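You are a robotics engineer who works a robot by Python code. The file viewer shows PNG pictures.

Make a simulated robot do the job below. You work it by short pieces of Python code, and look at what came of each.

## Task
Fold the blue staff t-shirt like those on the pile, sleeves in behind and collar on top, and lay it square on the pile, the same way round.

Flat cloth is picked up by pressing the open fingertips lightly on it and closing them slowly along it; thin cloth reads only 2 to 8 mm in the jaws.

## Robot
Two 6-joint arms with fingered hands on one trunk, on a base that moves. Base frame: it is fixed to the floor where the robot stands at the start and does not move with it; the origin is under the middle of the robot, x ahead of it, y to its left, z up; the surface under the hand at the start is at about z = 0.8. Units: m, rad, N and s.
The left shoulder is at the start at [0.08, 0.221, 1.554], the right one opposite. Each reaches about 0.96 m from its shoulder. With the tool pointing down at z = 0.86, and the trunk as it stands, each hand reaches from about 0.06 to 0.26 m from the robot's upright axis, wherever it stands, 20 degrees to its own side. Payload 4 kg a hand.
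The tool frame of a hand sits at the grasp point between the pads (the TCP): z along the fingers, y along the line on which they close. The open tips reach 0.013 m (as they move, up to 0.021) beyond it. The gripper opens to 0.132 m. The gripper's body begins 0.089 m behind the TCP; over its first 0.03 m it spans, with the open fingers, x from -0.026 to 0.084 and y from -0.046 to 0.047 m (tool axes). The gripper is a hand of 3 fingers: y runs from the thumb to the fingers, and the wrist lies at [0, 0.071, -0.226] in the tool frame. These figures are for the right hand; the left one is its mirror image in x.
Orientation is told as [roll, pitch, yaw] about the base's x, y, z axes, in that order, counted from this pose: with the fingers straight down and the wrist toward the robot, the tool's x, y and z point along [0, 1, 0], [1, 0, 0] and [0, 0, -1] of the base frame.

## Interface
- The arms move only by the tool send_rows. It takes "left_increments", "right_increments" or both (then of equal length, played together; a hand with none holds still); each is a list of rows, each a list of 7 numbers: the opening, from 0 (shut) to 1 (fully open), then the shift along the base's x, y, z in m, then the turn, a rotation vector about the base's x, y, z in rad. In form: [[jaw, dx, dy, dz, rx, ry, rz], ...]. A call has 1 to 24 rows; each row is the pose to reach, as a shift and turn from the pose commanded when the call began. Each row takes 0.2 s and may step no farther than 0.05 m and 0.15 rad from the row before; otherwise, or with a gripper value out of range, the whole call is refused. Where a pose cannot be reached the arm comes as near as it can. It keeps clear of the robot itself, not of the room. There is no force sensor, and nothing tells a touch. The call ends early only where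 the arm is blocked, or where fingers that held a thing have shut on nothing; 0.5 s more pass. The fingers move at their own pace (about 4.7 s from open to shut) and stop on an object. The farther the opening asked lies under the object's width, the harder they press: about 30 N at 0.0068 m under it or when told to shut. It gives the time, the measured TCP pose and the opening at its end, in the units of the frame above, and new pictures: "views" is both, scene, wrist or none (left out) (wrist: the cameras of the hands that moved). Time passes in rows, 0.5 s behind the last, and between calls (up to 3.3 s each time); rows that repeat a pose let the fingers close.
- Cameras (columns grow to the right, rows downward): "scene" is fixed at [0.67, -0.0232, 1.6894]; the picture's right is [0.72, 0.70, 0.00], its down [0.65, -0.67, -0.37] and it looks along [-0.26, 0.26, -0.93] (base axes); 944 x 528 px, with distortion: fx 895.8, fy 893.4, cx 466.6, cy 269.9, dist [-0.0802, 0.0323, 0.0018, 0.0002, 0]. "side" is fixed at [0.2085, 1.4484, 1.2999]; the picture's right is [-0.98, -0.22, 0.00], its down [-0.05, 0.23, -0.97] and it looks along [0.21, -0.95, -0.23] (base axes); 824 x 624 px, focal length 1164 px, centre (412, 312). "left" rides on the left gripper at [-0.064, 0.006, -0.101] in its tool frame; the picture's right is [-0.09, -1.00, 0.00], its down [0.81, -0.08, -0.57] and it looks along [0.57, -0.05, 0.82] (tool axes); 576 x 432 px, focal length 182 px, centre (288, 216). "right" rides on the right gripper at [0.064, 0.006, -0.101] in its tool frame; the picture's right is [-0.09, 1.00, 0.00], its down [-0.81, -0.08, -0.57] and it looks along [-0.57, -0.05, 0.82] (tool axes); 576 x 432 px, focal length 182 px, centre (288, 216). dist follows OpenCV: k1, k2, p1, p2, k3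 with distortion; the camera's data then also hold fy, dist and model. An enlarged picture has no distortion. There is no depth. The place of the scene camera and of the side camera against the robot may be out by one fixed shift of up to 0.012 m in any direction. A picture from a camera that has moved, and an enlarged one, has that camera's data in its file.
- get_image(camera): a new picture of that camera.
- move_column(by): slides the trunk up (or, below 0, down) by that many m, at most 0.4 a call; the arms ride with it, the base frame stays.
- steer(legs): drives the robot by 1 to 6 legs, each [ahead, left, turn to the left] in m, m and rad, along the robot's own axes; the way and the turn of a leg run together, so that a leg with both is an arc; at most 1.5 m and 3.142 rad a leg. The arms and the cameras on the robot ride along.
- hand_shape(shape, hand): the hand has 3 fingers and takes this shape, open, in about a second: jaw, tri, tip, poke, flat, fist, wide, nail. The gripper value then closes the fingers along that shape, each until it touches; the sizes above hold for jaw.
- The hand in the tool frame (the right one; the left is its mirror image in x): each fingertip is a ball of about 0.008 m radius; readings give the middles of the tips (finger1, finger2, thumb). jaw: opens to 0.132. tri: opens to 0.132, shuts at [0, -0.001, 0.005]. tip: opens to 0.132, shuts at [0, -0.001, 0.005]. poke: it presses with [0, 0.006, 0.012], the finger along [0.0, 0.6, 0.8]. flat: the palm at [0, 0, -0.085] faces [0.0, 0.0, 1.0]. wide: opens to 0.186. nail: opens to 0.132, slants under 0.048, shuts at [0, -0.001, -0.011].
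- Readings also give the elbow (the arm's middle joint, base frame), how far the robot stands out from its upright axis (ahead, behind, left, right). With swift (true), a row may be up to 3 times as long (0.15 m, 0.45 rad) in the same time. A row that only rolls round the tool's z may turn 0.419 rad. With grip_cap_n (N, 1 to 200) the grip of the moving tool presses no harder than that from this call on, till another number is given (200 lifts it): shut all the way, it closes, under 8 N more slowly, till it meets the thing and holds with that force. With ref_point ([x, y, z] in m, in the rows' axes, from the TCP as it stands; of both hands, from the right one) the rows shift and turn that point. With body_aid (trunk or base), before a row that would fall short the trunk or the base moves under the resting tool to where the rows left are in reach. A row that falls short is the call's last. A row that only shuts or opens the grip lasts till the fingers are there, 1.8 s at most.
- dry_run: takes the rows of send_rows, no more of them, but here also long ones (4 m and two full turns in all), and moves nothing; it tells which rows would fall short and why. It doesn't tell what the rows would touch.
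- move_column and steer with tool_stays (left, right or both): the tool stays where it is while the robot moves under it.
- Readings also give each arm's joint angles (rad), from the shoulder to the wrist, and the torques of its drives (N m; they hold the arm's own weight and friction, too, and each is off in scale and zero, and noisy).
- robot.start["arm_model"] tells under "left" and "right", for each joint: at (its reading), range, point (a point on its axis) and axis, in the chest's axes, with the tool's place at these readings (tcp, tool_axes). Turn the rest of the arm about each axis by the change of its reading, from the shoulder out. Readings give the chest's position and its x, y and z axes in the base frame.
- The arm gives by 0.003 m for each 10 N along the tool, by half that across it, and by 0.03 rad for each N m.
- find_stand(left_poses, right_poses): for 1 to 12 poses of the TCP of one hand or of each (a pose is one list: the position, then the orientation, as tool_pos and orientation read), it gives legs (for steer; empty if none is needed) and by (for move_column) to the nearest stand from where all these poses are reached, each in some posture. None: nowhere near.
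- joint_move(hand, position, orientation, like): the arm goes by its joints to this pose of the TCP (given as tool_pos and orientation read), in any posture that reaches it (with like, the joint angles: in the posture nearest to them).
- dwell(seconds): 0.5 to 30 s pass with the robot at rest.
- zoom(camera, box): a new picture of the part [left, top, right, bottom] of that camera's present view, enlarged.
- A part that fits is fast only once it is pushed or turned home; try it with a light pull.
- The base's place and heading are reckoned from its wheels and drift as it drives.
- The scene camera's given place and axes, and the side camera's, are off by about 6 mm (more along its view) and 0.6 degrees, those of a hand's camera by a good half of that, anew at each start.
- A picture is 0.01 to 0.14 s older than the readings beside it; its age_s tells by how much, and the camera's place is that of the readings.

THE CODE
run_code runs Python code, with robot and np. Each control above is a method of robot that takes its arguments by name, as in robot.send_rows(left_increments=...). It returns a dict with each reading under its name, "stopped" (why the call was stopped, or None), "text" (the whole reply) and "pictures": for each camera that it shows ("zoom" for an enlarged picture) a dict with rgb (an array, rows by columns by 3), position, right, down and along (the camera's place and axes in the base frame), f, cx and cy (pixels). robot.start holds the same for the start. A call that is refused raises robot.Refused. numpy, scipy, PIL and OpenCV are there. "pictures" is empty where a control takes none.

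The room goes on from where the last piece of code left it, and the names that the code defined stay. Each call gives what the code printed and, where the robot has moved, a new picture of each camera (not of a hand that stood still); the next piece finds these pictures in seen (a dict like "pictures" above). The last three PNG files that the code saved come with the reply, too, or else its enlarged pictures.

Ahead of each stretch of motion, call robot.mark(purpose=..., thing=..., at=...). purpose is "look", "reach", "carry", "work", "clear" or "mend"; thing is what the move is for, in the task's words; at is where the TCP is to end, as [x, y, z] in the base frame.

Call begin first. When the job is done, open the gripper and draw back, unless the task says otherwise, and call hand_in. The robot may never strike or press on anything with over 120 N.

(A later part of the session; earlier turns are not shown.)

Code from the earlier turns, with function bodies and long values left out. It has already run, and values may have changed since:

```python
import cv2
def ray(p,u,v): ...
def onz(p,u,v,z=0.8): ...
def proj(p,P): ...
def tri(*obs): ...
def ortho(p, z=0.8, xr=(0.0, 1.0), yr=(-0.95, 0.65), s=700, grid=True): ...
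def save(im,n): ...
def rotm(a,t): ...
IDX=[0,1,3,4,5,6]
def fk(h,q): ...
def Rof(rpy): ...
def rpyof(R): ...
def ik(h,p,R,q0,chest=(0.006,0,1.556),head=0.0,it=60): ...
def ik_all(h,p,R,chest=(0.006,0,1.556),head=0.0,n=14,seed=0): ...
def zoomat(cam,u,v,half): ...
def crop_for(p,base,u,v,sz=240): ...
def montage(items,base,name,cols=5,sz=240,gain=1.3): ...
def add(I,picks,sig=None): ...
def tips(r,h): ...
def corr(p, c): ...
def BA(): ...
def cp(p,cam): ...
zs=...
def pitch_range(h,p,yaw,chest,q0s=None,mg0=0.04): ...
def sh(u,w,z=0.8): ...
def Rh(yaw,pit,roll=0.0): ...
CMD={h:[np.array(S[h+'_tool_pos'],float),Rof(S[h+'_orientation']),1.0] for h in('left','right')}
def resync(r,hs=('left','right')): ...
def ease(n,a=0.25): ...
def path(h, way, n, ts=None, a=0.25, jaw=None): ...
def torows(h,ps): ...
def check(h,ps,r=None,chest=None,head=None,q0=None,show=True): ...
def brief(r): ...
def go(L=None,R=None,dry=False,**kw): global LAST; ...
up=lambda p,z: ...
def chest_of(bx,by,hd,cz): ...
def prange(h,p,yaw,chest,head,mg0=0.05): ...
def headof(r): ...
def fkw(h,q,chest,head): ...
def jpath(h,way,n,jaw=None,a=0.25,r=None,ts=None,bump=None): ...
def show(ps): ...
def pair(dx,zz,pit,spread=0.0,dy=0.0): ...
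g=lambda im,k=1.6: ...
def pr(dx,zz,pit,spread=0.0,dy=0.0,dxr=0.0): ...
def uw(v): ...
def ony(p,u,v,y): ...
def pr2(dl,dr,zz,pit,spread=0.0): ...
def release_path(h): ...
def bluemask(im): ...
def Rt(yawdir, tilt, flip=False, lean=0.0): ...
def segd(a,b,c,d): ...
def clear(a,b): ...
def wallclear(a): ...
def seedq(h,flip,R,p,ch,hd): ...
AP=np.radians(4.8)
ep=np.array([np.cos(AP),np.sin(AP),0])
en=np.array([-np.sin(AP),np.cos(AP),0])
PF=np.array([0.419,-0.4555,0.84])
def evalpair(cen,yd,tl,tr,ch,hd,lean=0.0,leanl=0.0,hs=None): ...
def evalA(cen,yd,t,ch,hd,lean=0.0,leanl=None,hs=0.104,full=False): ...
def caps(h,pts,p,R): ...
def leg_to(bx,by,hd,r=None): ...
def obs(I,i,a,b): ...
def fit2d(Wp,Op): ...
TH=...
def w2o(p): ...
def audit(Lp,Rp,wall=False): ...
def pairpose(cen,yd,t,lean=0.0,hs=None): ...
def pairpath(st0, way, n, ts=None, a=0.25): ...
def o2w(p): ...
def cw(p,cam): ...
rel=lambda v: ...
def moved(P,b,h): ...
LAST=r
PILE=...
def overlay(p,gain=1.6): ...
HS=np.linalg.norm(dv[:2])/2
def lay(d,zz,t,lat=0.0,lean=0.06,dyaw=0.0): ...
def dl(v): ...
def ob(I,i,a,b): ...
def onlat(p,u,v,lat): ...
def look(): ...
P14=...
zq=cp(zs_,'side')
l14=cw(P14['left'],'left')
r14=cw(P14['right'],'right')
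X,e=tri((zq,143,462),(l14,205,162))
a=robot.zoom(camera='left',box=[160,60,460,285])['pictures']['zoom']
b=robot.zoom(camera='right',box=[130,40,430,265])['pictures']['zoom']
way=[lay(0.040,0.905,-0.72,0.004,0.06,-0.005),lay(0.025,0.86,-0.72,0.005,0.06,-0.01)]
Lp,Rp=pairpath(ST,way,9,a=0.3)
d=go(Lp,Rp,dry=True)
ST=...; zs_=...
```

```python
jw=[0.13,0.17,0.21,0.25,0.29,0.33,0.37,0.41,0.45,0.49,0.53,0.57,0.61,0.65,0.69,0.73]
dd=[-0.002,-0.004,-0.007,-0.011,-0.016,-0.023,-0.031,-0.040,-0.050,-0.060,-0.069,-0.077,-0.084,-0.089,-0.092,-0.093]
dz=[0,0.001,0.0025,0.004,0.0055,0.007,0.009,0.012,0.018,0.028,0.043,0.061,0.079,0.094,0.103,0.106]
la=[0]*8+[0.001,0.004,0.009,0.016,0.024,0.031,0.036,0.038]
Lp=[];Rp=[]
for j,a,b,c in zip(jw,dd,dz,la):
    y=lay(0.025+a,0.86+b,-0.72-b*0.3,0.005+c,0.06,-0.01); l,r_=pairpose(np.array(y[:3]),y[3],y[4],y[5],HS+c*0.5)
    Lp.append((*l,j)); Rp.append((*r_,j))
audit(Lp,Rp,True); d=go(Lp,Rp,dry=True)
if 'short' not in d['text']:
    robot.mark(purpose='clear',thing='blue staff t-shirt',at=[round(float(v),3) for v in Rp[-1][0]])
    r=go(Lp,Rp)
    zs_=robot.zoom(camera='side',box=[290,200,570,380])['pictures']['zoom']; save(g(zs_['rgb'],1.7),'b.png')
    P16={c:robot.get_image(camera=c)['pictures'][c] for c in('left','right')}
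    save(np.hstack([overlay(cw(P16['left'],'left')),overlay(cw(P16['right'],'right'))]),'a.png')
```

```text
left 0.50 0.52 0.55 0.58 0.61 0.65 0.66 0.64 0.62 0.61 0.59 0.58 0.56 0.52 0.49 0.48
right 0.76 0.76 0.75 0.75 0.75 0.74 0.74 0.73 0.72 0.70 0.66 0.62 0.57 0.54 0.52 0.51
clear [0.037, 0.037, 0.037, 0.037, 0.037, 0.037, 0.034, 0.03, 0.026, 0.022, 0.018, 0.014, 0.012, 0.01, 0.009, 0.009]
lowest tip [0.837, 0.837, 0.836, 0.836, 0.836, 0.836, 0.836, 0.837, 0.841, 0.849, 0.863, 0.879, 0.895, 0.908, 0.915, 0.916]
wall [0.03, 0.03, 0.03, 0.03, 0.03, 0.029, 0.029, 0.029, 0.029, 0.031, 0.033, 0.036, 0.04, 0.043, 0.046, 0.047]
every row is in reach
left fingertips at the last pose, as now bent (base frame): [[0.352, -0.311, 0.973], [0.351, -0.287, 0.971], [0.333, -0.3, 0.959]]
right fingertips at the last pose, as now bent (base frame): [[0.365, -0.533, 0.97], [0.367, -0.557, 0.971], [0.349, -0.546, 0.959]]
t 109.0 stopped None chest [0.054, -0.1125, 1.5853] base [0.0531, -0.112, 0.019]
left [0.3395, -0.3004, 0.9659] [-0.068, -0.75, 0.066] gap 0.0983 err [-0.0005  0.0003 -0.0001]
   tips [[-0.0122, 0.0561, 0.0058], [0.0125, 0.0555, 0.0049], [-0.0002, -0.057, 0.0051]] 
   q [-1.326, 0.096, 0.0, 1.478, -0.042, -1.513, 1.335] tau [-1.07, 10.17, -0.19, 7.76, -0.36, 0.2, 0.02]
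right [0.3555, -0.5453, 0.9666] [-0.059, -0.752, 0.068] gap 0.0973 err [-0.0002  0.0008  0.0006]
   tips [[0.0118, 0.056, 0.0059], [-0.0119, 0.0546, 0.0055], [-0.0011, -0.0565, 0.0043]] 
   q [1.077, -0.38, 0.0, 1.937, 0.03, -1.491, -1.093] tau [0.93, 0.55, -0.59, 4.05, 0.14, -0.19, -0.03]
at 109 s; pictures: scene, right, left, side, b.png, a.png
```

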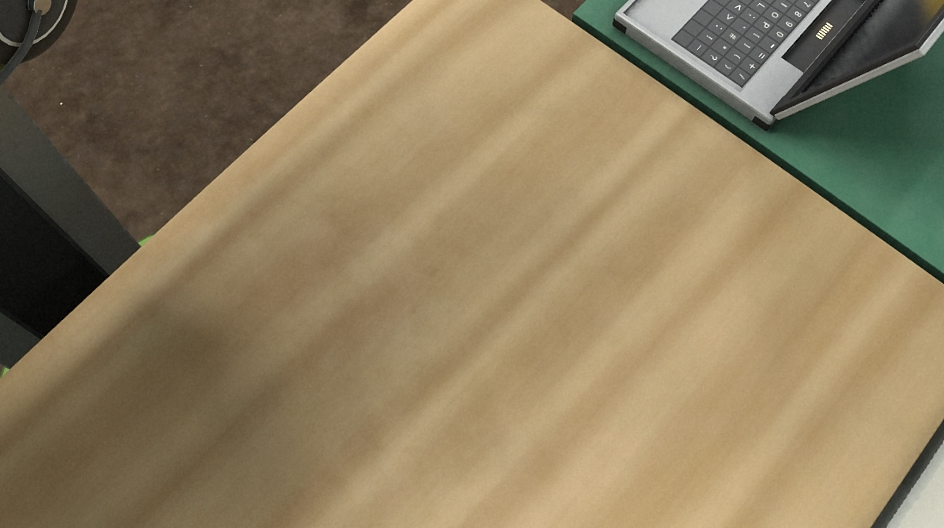

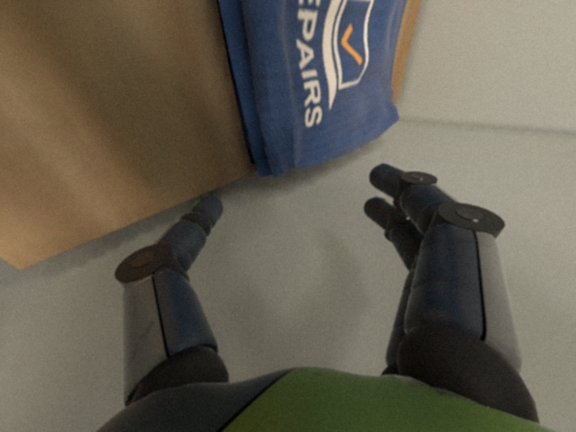

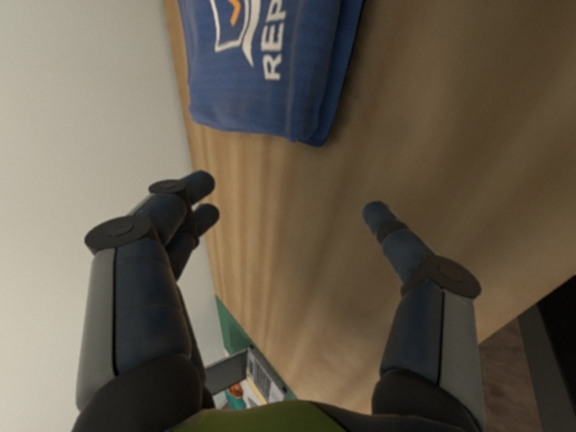

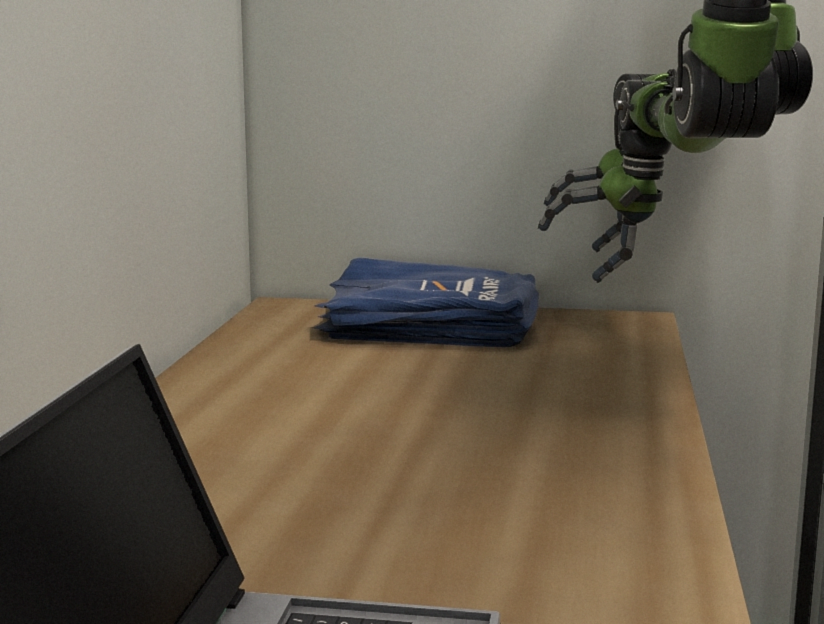

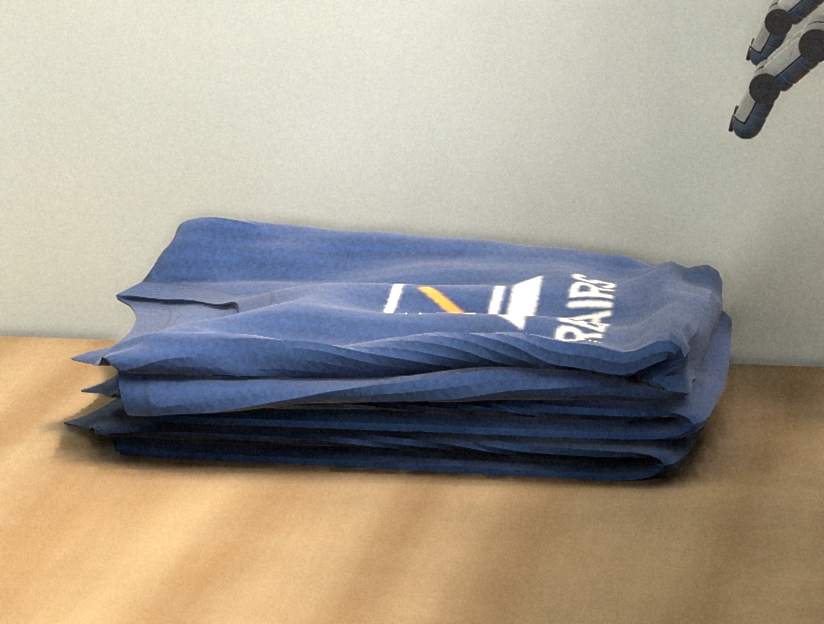

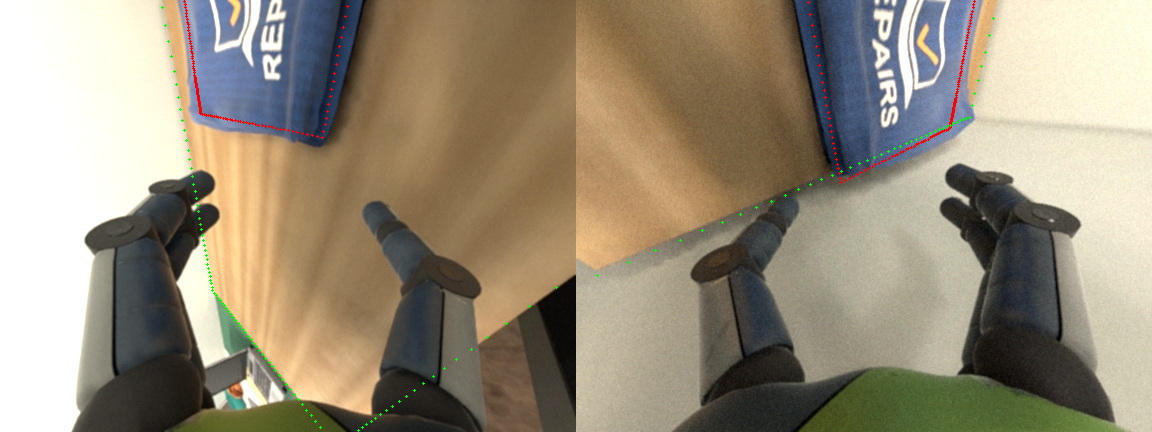

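```python
zq=cp(zs_,'side'); l16=cw(P16['left'],'left'); r16=cw(P16['right'],'right')
for n,a,b in [('shoulder R',(zq,188,219),(r16,399,118)),('shoulder L',(zq,119,370),(l16,192,119)),('fold R',(zq,718,269),(r16,274,176)),('fold L',(zq,672,362),(l16,294,140)),('print base R',(zq,543,276),(r16,329,110))]:
    X,e=tri(a,b); print(n,dl(X),e)
print('neck L',dl(onlat(zq,71,359,0.078)),'neck R',dl(onlat(zq,117,296,-0.075)),'pile neck L',dl(onlat(zq,80,390,0.0727)),'low pile neck',dl(onlat(zq,64,423,0.068)))
a=robot.zoom(camera='left',box=[160,0,390,170])['pictures']['zoom']; b=robot.zoom(camera='right',box=[190,0,440,190])['pictures']['zoom']
save(g(np.hstack([a['rgb'],b['rgb']]),1.8),'a.png')
a=robot.zoom(camera='side',box=[300,245,440,355])['pictures']['zoom']; save(g(a['rgb'],2.0),'b.png')
a=robot.zoom(camera='side',box=[420,245,560,355])['pictures']['zoom']; save(g(a['rgb'],2.0),'c.png')
```

```text
shoulder R (0.3234, -0.1125, 0.8848) [0.0009, 0.0009]
shoulder L (0.3137, 0.1503, 0.8566) [0.0023, 0.0023]
fold R (-0.0011, -0.1181, 0.8611) [0.0021, 0.0021]
fold L (0.017, 0.1429, 0.8677) [0.0015, 0.0015]
print base R (0.1012, -0.0594, 0.8676) [0.0001, 0.0001]
neck L (0.3555, 0.078, 0.8419) neck R (0.3608, -0.075, 0.8445) pile neck L (0.3519, 0.0727, 0.8228) low pile neck (0.3626, 0.068, 0.8019)
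at 109 s; pictures: a.png, b.png, c.png
```

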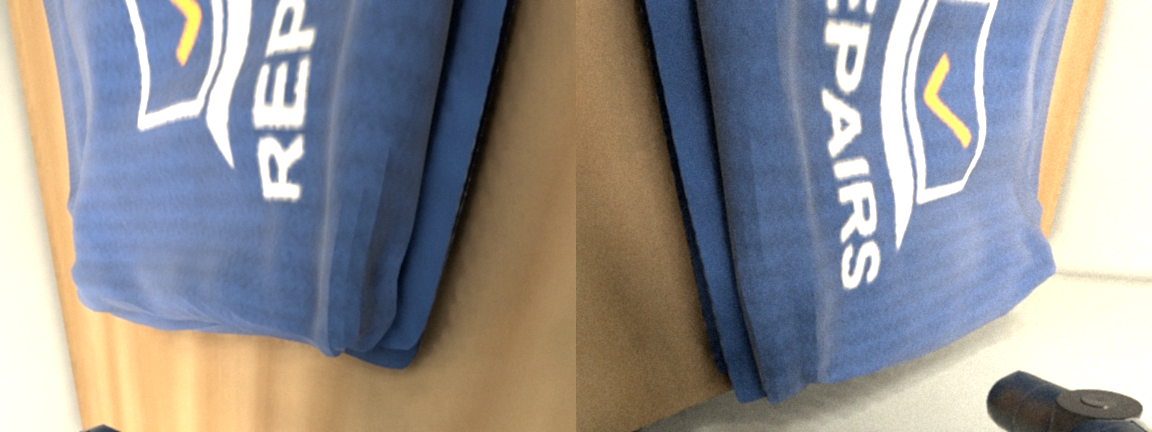

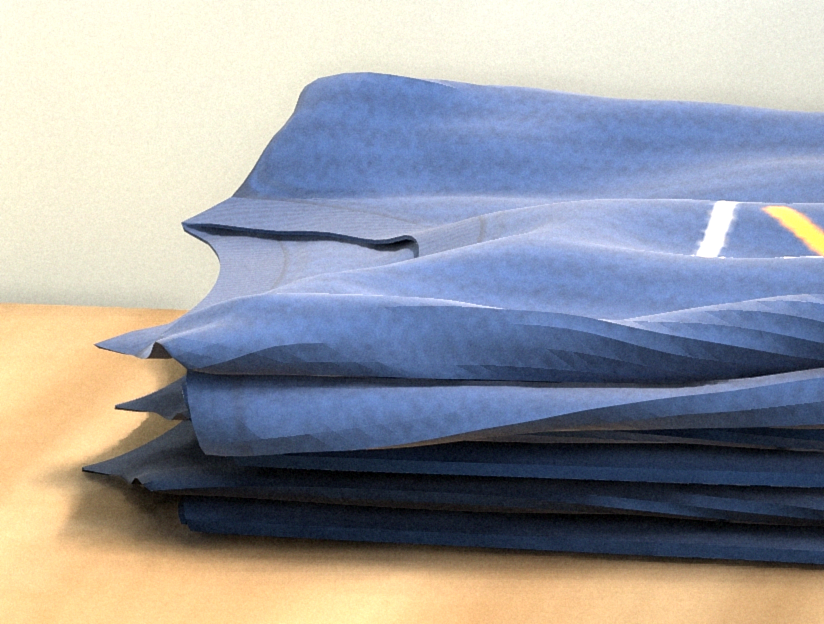

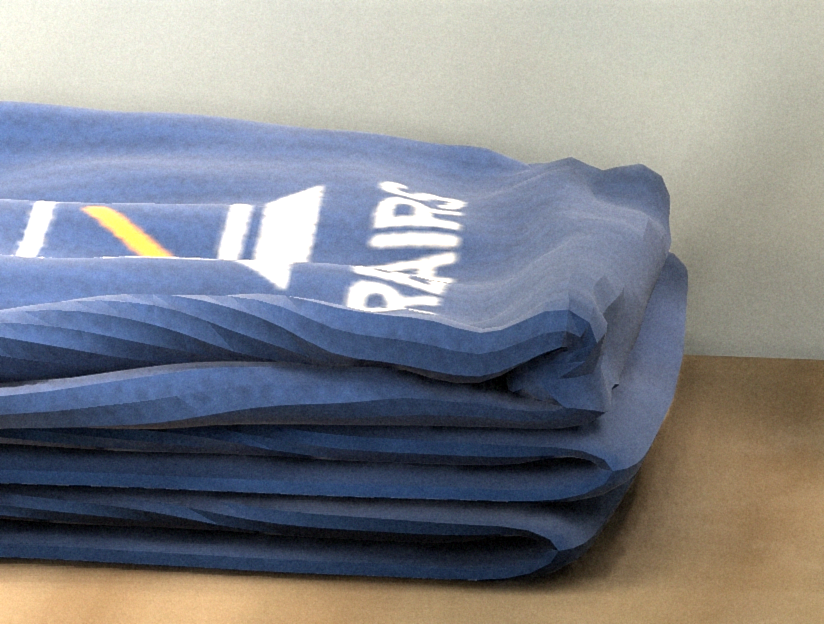

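```python
im=zs_['rgb']; m=bluemask(im)
print('far edge')
for u in range(190,720,45):
    v=np.where(m[150:400,u])[0].min()+150; print(dl(onlat(zq,u,v,-0.112)))
print('near bulge',[dl(onlat(zq,u,v,0.125)) for u,v in[(170,341),(250,341),(330,343),(420,333),(470,335),(560,346),(660,340)]])
print('logo bulge',dl(onlat(zq,420,313,0.04)),dl(onlat(zq,400,284,-0.035)))
print('pile top edge near',[dl(onlat(zp,u,v,0.135)) for zp,u,v in[(zs,130,323),(zs,400,324),(zs,680,338)]])
```

```text
far edge
(0.3223, -0.112, 0.8852)
(0.2944, -0.112, 0.8859)
(0.2666, -0.112, 0.8836)
(0.2389, -0.112, 0.8812)
(0.2112, -0.112, 0.8801)
(0.1837, -0.112, 0.879)
(0.1562, -0.112, 0.8779)
(0.1289, -0.112, 0.8755)
(0.1016, -0.112, 0.8732)
(0.0743, -0.112, 0.8709)
(0.0471, -0.112, 0.8661)
(0.0201, -0.112, 0.8632)
near bulge [(0.2896, 0.125, 0.8653), (0.2453, 0.125, 0.8667), (0.2014, 0.125, 0.867), (0.1524, 0.125, 0.8741), (0.1253, 0.125, 0.8739), (0.0767, 0.125, 0.8693), (0.0233, 0.125, 0.8743)]
logo bulge (0.1625, 0.04, 0.8658) (0.1832, -0.035, 0.8658)
pile top edge near [(0.3102, 0.135, 0.8362), (0.162, 0.135, 0.8408), (0.0116, 0.135, 0.8382)]
at 109 s; pictures: none, as the robot has not moved
```

```python
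def patpose(d,lat,zz,t=-0.78,yw=-0.12): return (w2o(up(PF+ep*d+en*lat,zz)),Rt(AP+TH+yw,t,False,0.03))
for cz in (1.585,1.54,1.51,1.48):
    ch=np.array(LAST['chest position']); ch[2]=cz
    out=[]
    for zz in (0.93,0.862):
        p,R=patpose(0.305,-0.114,zz); q,e,mg,pts=ik('right',p,R,[0.4,0.5,0.8,0,-1.2,-0.4],ch,headof(LAST)); out.append((round(e,4),round(mg,2),round(wallclear(caps('right',pts,p,R)),3)))
    q,e,mg,pts=ik('right',CMD['right'][0],CMD['right'][1],np.array(LAST['right_joint angles'])[IDX],ch,headof(LAST))
    q2,e2,mg2,pts2=ik('left',CMD['left'][0],CMD['left'][1],np.array(LAST['left_joint angles'])[IDX],ch,headof(LAST))
    print(cz,out,'stay',round(mg,2),round(mg2,2),round(clear(caps('right',pts,*CMD['right'][:2]),caps('left',pts2,*CMD['left'][:2])),3))
```

```text
1.585 [(np.float64(0.0), np.float64(0.73), np.float64(0.025)), (np.float64(0.0221), np.float64(0.0), np.float64(0.033))] stay 0.51 0.48 0.009
1.54 [(np.float64(0.0), np.float64(0.64), np.float64(0.025)), (np.float64(0.0), np.float64(0.55), np.float64(0.025))] stay 0.38 0.35 0.006
1.51 [(np.float64(0.0), np.float64(0.54), np.float64(0.025)), (np.float64(0.0), np.float64(0.77), np.float64(0.025))] stay 0.29 0.26 0.008
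1.48 [(np.float64(0.0), np.float64(0.45), np.float64(0.025)), (np.float64(0.0001), np.float64(0.66), np.float64(0.025))] stay 0.2 0.18 0.014
at 109 s; pictures: none, as the robot has not moved
```

```python
hp=patpose(0.305,-0.114,0.935)
Rp=path('right',[patpose(0.1,-0.108,0.955,-0.78,-0.08),hp],18,jaw=0.08)
Lp=jpath('left',[(np.array([0.40,-0.02,1.03]),Rh(0.0,-0.85))],18,jaw=1.0)
audit(Lp,Rp,True); d=go(Lp,Rp,dry=True)
if 'short' not in d['text']:
    robot.mark(purpose='reach',thing='blue staff t-shirt',at=[round(float(v),3) for v in hp[0]])
    r=go(Lp,Rp)
    zs2=robot.zoom(camera='side',box=[290,170,570,380])['pictures']['zoom']; save(g(zs2['rgb'],1.7),'b.png')
    p=robot.get_image(camera='right')['pictures']['right']
    xr=(0.55,0.85); yr=(-0.62,-0.3); im=ortho(cw(p,'right'),z=0.878,xr=xr,yr=yr,s=1800)
    for t in tips(r,'right'): t=o2w(t); cv2.circle(im,(int((yr[1]-t[1])*1800),int((xr[1]-t[0])*1800)),14,(255,0,0),1)
    save(g(im,1.5),'a.png')
```

```text
left 0.48 0.48 0.48 0.48 0.48 0.47 0.47 0.47 0.46 0.46 0.46 0.46 0.45 0.45 0.45 0.42 0.40 0.40
right 0.51 0.51 0.50 0.50 0.50 0.50 0.51 0.52 0.53 0.55 0.57 0.60 0.63 0.67 0.72 0.75 0.78 0.76
clear [0.011, 0.019, 0.03, 0.038, 0.046, 0.057, 0.071, 0.087, 0.105, 0.124, 0.144, 0.166, 0.189, 0.213, 0.234, 0.25, 0.26, 0.264]
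lowest tip [0.904, 0.904, 0.904, 0.904, 0.905, 0.907, 0.91, 0.913, 0.917, 0.922, 0.927, 0.925, 0.923, 0.92, 0.917, 0.916, 0.915, 0.914]
wall [0.046, 0.044, 0.041, 0.037, 0.033, 0.029, 0.026, 0.024, 0.022, 0.022, 0.021, 0.021, 0.021, 0.022, 0.023, 0.024, 0.025, 0.025]
every row is in reach
left fingertips at the last pose, as now bent (base frame): [[0.441, -0.031, 1.068], [0.441, -0.007, 1.069], [0.366, -0.019, 0.984]]
right fingertips at the last pose, as now bent (base frame): [[0.776, -0.542, 0.97], [0.774, -0.565, 0.97], [0.694, -0.55, 0.892]]
t 113.0 stopped None chest [0.0557, -0.112, 1.5852] base [0.0531, -0.112, 0.019]
left [0.4003, -0.0195, 1.03] [-0.002, -0.85, 0.004] gap 0.1317 err [0.0003 0.0005 0.    ]
   tips [[-0.0117, 0.0733, 0.0063], [0.0115, 0.0745, 0.0053], [-0.0009, -0.0747, 0.0038]] 
   q [-0.744, -0.506, 0.0, 2.169, -0.101, -1.546, 0.726] tau [-0.15, -1.34, -0.02, 8.12, -0.34, 0.31, -0.06]
right [0.7317, -0.551, 0.9354] [-0.04, -0.78, -0.038] gap 0.0109 err [0.0002 0.0014 0.0004]
   tips [[0.0116, 0.0126, 0.0057], [-0.0114, 0.0127, 0.0049], [-0.0002, -0.0135, 0.0045]] 
   q [0.417, 0.478, 0.0, 0.836, 0.002, -1.225, -0.339] tau [0.71, 15.43, -0.66, 3.17, -0.05, 0.09, -0.01]
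at 113 s; pictures: scene, right, left, side, b.png, a.png
```

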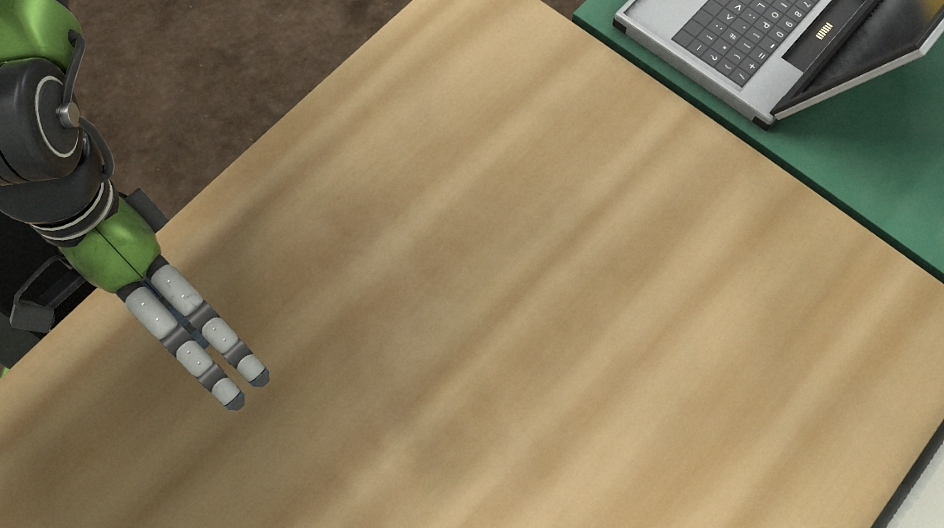

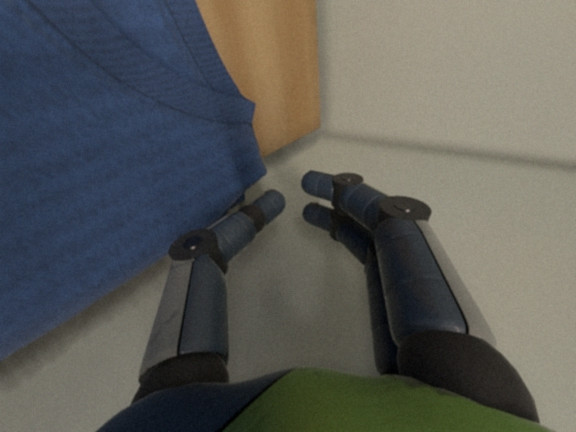

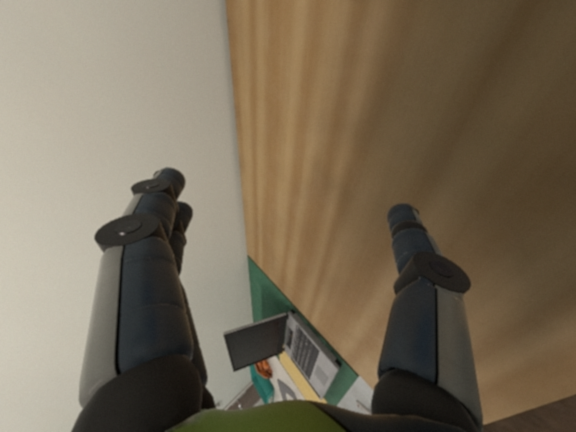

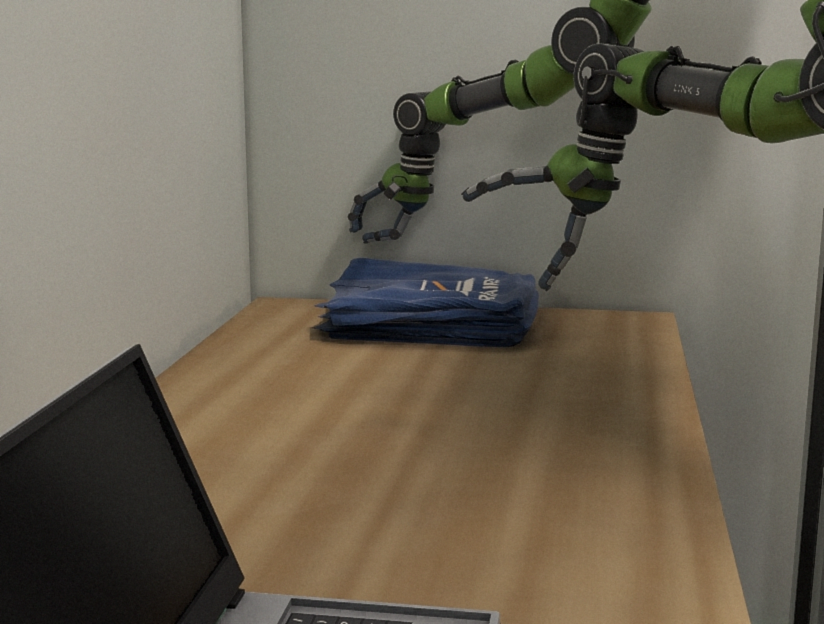

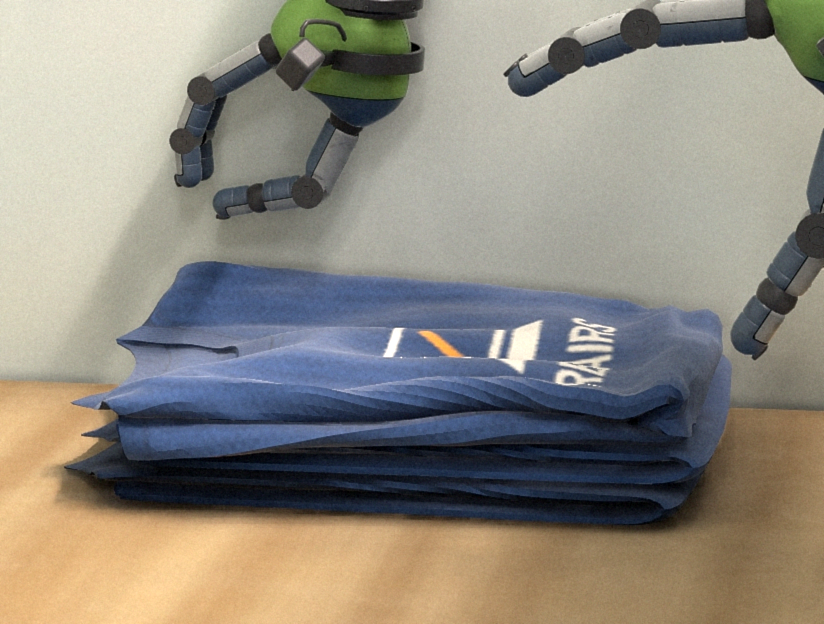

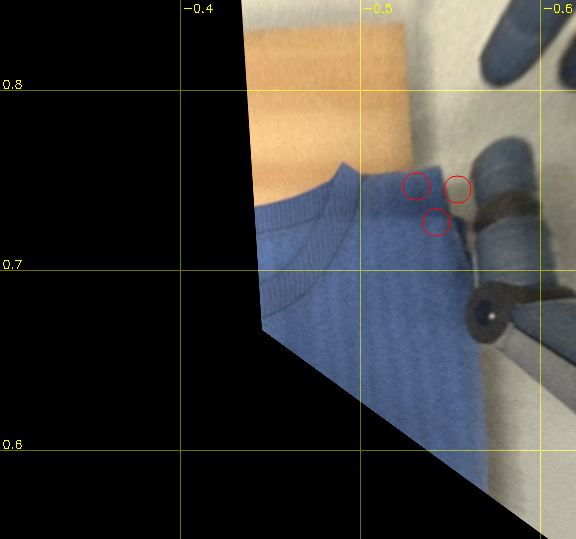

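```python
robot.mark(purpose='work',thing='blue staff t-shirt',at=[0.732,-0.551,0.874])
r=robot.move_column(by=-0.061); LAST=r
for h in('left','right'): CMD[h][0]=CMD[h][0]-[0,0,0.061]
brief(r)
zs2=robot.zoom(camera='side',box=[290,200,570,380])['pictures']['zoom']; save(g(zs2['rgb'],1.7),'b.png')
```

```text
t 114.5 stopped None chest [0.0552, -0.1118, 1.5247] base [0.0531, -0.112, 0.019]
left [0.3999, -0.0192, 0.9695] [0.0, -0.85, 0.004] gap 0.1317 err [-0.0001  0.0008  0.0005]
   tips [[-0.0117, 0.0733, 0.0063], [0.0115, 0.0745, 0.0053], [-0.0009, -0.0747, 0.0038]] 
   q [-0.744, -0.506, 0.0, 2.169, -0.103, -1.546, 0.728] tau [-0.56, -0.48, 0.15, 7.87, -0.32, 0.46, -0.01]
right [0.7313, -0.5507, 0.8749] [-0.04, -0.78, -0.037] gap 0.0108 err [-0.0002  0.0017  0.0009]
   tips [[0.0116, 0.0126, 0.0057], [-0.0114, 0.0127, 0.0049], [-0.0002, -0.0135, 0.0045]] 
   q [0.417, 0.478, 0.0, 0.836, 0.002, -1.225, -0.339] tau [1.39, 14.4, -0.55, 3.06, -0.08, -0.04, -0.05]
at 114 s; pictures: scene, right, left, side, b.png
```

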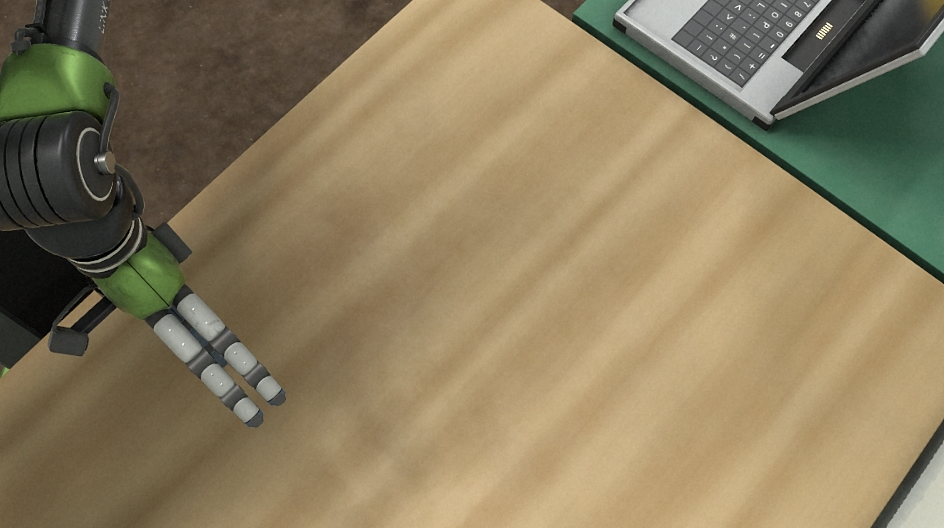

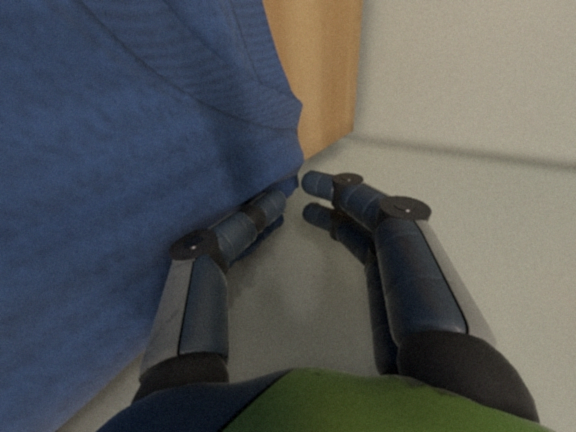

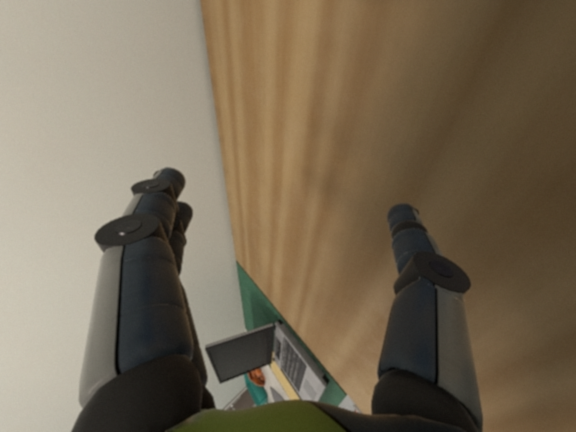

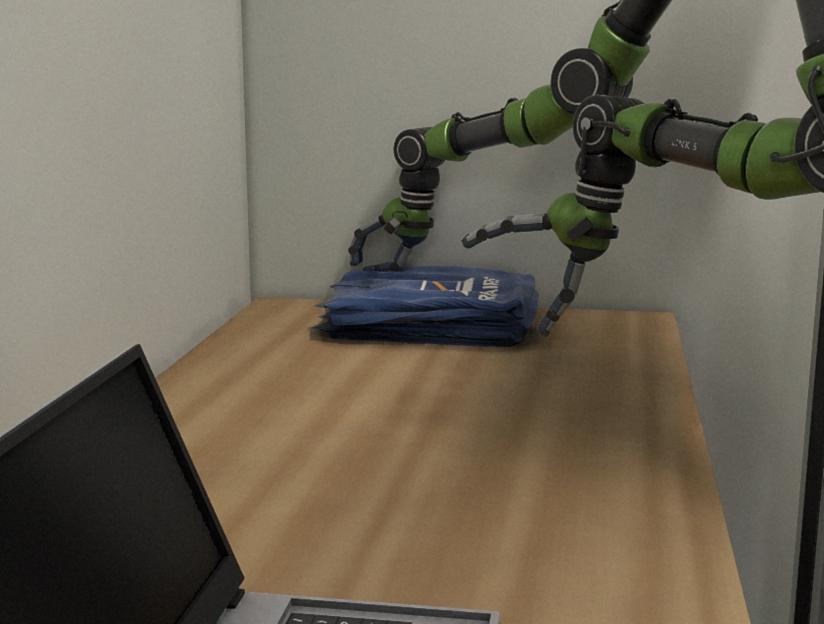

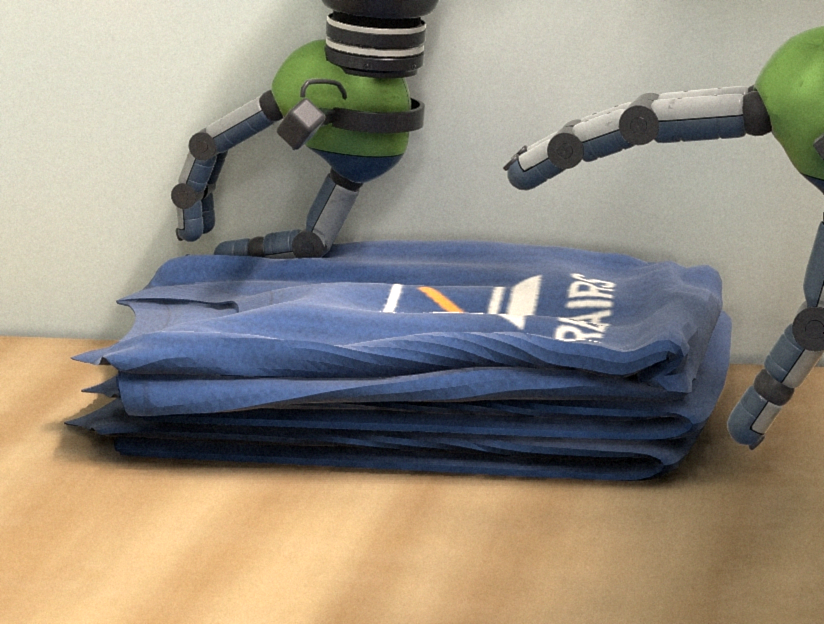

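```python
p0=CMD['right'][0].copy(); Rr=CMD['right'][1].copy()
Rp=[(p0-[0,0,0.003],Rr,0.08),(p0-[0,0,0.0055],Rr,0.08),(p0-[0,0,0.0055],Rr,0.08)]
r=go(None,Rp)
robot.mark(purpose='clear',thing='blue staff t-shirt',at=[0.47,-0.38,1.07])
n=20; jw=np.r_[[0.08]*4,np.linspace(0.15,1,8),[1.0]*8]
Rp=path('right',[(p0+[-0.003,0.002,0.045],Rr),(p0+[-0.09,0.05,0.15],Rh(-0.1,-0.92)),(np.array([0.47,-0.38,1.07]),Rh(-0.05,-1.02))],n,jaw=jw)
Lp=[(CMD['left'][0],CMD['left'][1],1.0)]*n
audit(Lp,Rp,True); d=go(None,Rp,dry=True)
if 'short' not in d['text']:
    r=go(None,Rp)
    zs3=robot.zoom(camera='side',box=[290,200,570,380])['pictures']['zoom']; save(g(zs3['rgb'],1.7),'b.png')
    m=bluemask(zs3['rgb']); zq3=cp(zs3,'side')
    print([dl(onlat(zq3,u,np.where(m[190:400,u])[0].min()+190,-0.115))[::2] for u in range(190,720,45)])
```

```text
t 115.5 stopped None chest [0.0548, -0.1116, 1.5248] base [0.0531, -0.112, 0.019]
left [0.3999, -0.019, 0.9693] [0.0, -0.852, 0.004] gap 0.1317 err [-0.0001  0.001   0.0003]
   tips [[-0.0117, 0.0733, 0.0063], [0.0115, 0.0745, 0.0053], [-0.0009, -0.0747, 0.0038]] 
   q [-0.742, -0.506, 0.0, 2.168, -0.101, -1.545, 0.726] tau [-0.12, -1.19, 0.09, 7.59, -0.22, 0.48, -0.11]
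right [0.7314, -0.5507, 0.8702] [-0.04, -0.778, -0.037] gap 0.0102 err [-0.0001  0.0017  0.0017]
   tips [[0.0116, 0.0126, 0.0057], [-0.0114, 0.0127, 0.0049], [0.0, -0.0133, 0.0037]] 
   q [0.417, 0.49, 0.0, 0.803, 0.0, -1.204, -0.339] tau [0.86, 13.53, -0.91, 2.31, -0.06, -0.05, -0.07]
left 0.40 0.40 0.40 0.40 0.40 0.40 0.40 0.40 0.40 0.40 0.40 0.40 0.40 0.40 0.40 0.40 0.40 0.40 0.40 0.40
right 0.75 0.76 0.69 0.62 0.56 0.49 0.43 0.39 0.36 0.34 0.32 0.31 0.30 0.31 0.32 0.26 0.22 0.19 0.17 0.17
clear [0.265, 0.261, 0.257, 0.253, 0.245, 0.236, 0.227, 0.22, 0.214, 0.21, 0.207, 0.207, 0.208, 0.212, 0.22, 0.231, 0.231, 0.219, 0.211, 0.208]
lowest tip [0.851, 0.862, 0.877, 0.897, 0.902, 0.902, 0.902, 0.902, 0.902, 0.902, 0.902, 0.902, 0.902, 0.902, 0.902, 0.902, 0.902, 0.902, 0.902, 0.902]
wall [0.025, 0.026, 0.026, 0.027, 0.031, 0.039, 0.05, 0.062, 0.075, 0.087, 0.1, 0.113, 0.128, 0.144, 0.161, 0.178, 0.192, 0.202, 0.208, 0.21]
right hand would fall short: row 17, 18, 19, 20 (row 17: the arm would meet the robot's body; short by 0.012 m and 0.0 rad; another posture of the arm reaches the last pose; with body_aid the robot looks for a place from which the rows are in reach)
right fingertips at the last pose, as now bent (base frame): [[0.482, -0.368, 1.079], [0.48, -0.391, 1.079], [0.467, -0.379, 1.057]]
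at 116 s; pictures: scene, right, side
```

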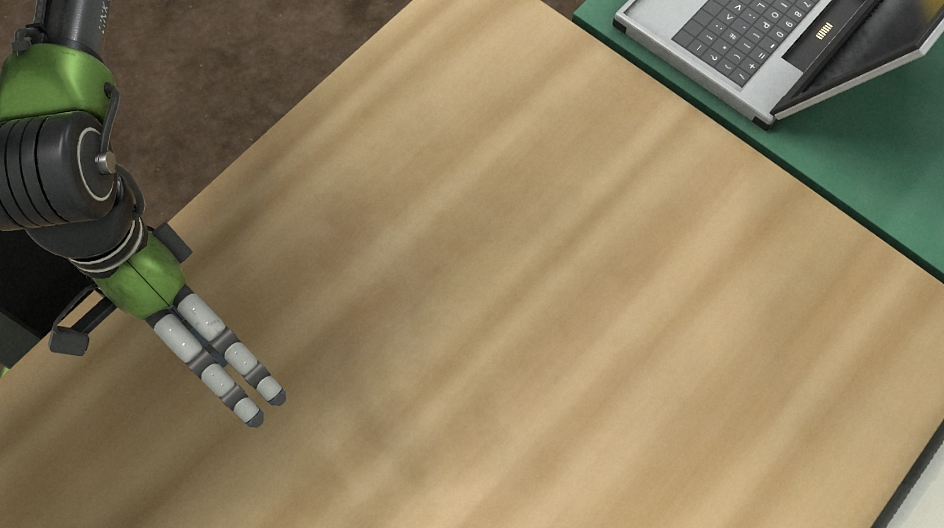

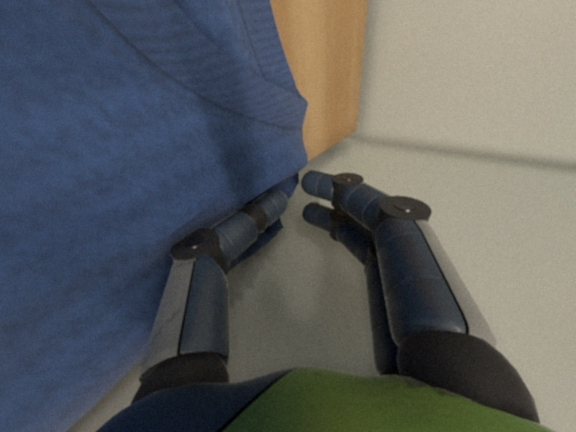

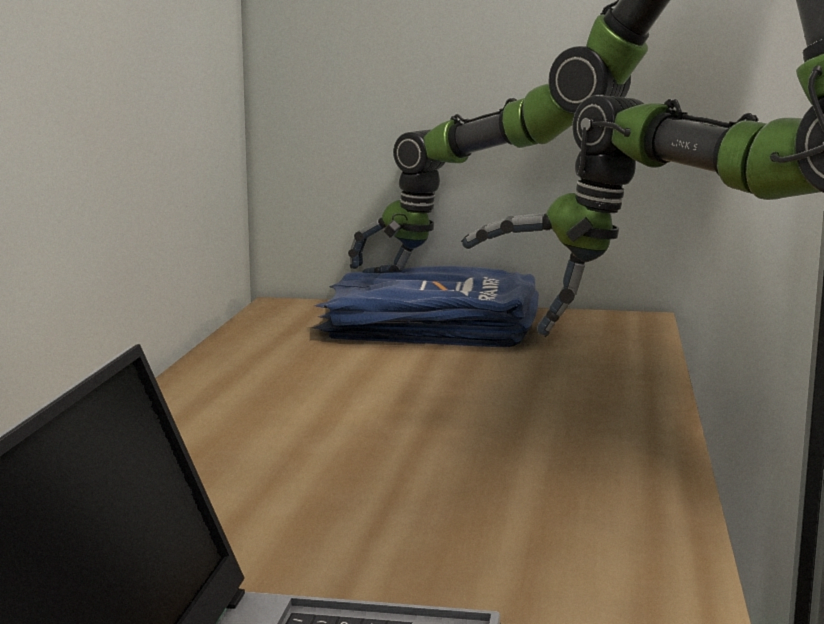

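```python
END=np.array([0.56,-0.40,1.11])
robot.mark(purpose='clear',thing='blue staff t-shirt',at=END.tolist())
n=20; jw=np.r_[[0.08]*4,np.linspace(0.15,1,8),[1.0]*8]
Rp=path('right',[(p0+[-0.003,0.002,0.045],Rr),(p0+[-0.07,0.05,0.15],Rh(-0.1,-0.92)),(END,Rh(-0.08,-1.08))],n,jaw=jw)
check('right',Rp); d=go(None,Rp,dry=True)
if 'short' not in d['text']:
    r=go(None,Rp)
    zs3=robot.zoom(camera='side',box=[290,200,570,380])['pictures']['zoom']; save(g(zs3['rgb'],1.7),'b.png')
    m=bluemask(zs3['rgb']); zq3=cp(zs3,'side')
    print([dl(onlat(zq3,u,np.where(m[190:400,u])[0].min()+190,-0.115))[::2] for u in range(190,720,45)])
    p=robot.get_image(camera='right')['pictures']['right']; save(overlay(cw(p,'right')),'a.png')
```

```text
right 0.75 0.76 0.71 0.64 0.58 0.52 0.47 0.43 0.39 0.36 0.34 0.32 0.31 0.30 0.30 0.30 0.30 0.29 0.27 0.26
every row is in reach
right fingertips at the last pose, as now bent (base frame): [[0.571, -0.388, 1.119], [0.57, -0.412, 1.119], [0.557, -0.399, 1.097]]
t 120.7 stopped None chest [0.054, -0.1112, 1.5247] base [0.0531, -0.112, 0.019]
left [0.3998, -0.0186, 0.9692] [-0.002, -0.852, 0.004] gap 0.1317 err [-0.0002  0.0014  0.0002]
   tips [[-0.0117, 0.0733, 0.0063], [0.0115, 0.0745, 0.0053], [-0.0009, -0.0747, 0.0038]] 
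   q [-0.74, -0.506, 0.0, 2.166, -0.101, -1.545, 0.724] tau [-0.48, -0.73, 0.01, 8.11, -0.25, 0.39, -0.05]
right [0.5598, -0.399, 1.1099] [0.002, -1.08, -0.077] gap 0.1313 err [-0.0002  0.001  -0.0001]
   tips [[0.0114, 0.074, 0.0054], [-0.0119, 0.0739, 0.0053], [0.0007, -0.0748, 0.0042]] 
   q [0.229, -0.251, 0.0, 2.309, 0.052, -1.679, -0.122] tau [1.17, 2.43, -0.49, 3.83, 0.01, 0.35, -0.04]
[(0.323, 0.8746), (0.295, 0.8741), (0.2671, 0.878), (0.2393, 0.8769), (0.2116, 0.8776), (0.184, 0.8771), (0.1565, 0.876), (0.1291, 0.8749), (0.1018, 0.8726), (0.0745, 0.8703), (0.0473, 0.8667), (0.0202, 0.8626)]
at 121 s; pictures: scene, right, side, b.png, a.png
```

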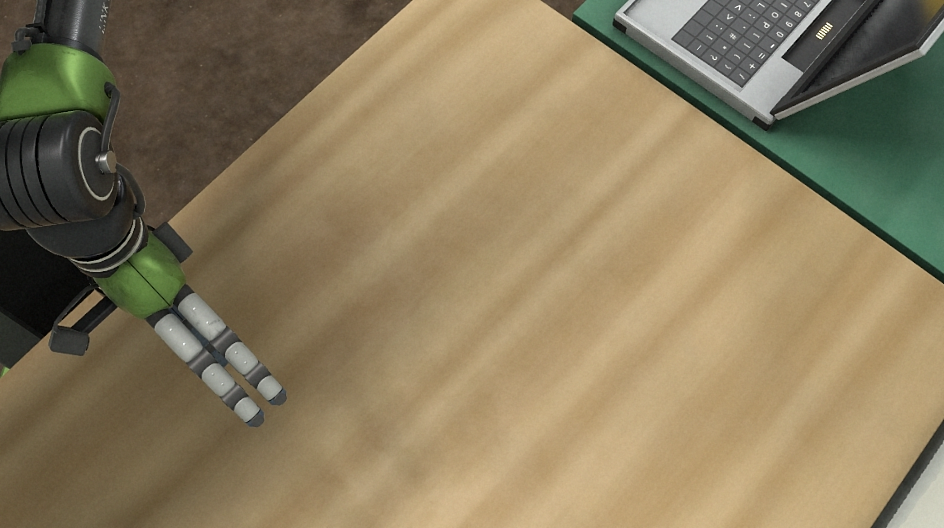

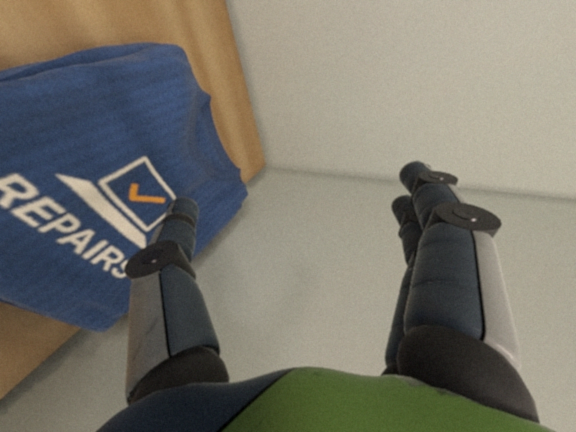

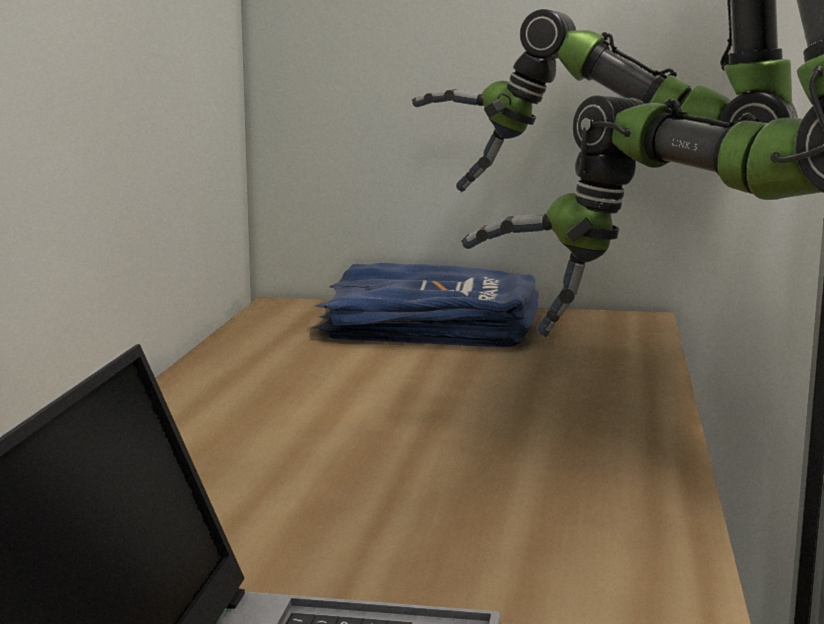

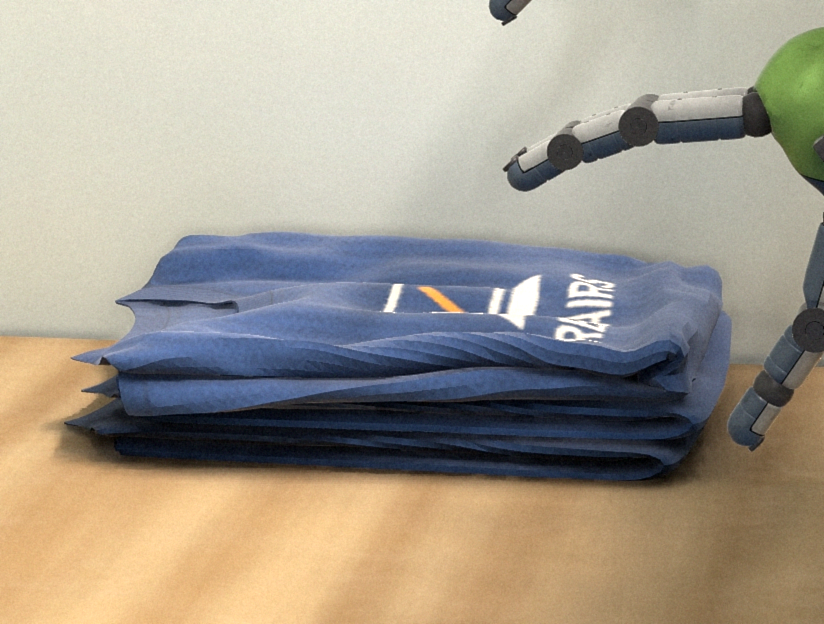

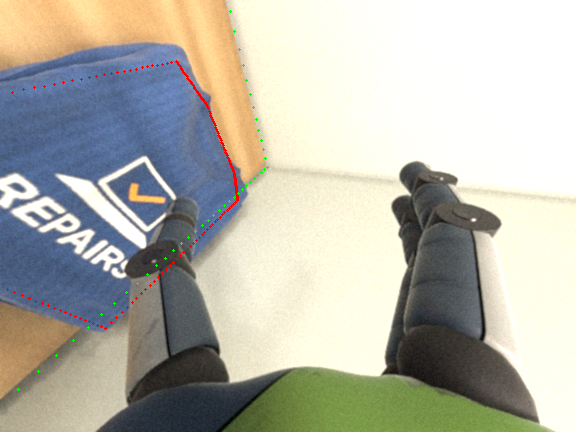

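```python
pc=cw(p,'right'); xr=(0.35,0.85); yr=(-0.65,-0.22); k=1500
im=g(ortho(pc,z=0.862,xr=xr,yr=yr,s=k),1.5).copy()
pts=np.array([[(yr[1]-(q[1]+0.005))*k,(xr[1]-(q[0]-0.003))*k] for q in PILE]).astype(np.int32)
cv2.polylines(im,[pts],True,(255,0,0),1); save(im,'top.png')
print('left edge',[dl(onz(pc,u,v,0.852)) for u,v in[(0,71),(70,52),(150,42),(180,46)]])
print('right edge',[dl(onz(pc,u,v,0.865)) for u,v in[(107,330),(200,254),(247,194)]])
```

```text
left edge [(0.1328, 0.1516, 0.852), (0.1897, 0.1588, 0.852), (0.2805, 0.1606, 0.852), (0.3243, 0.1536, 0.852)]
right edge [(0.0037, -0.1144, 0.865), (0.1577, -0.1427, 0.865), (0.3296, -0.1198, 0.865)]
at 121 s; pictures: top.png
```

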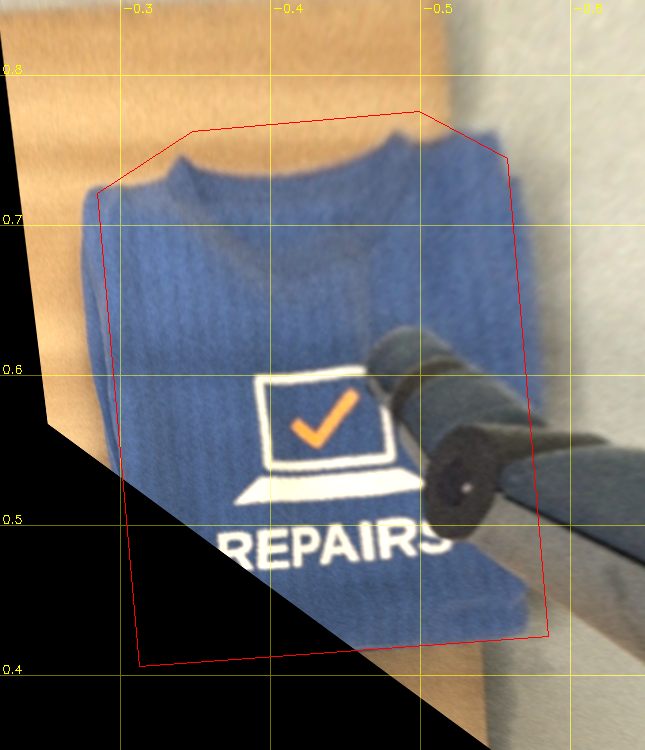

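Request:
hand_in()

```text
Handed in.
```

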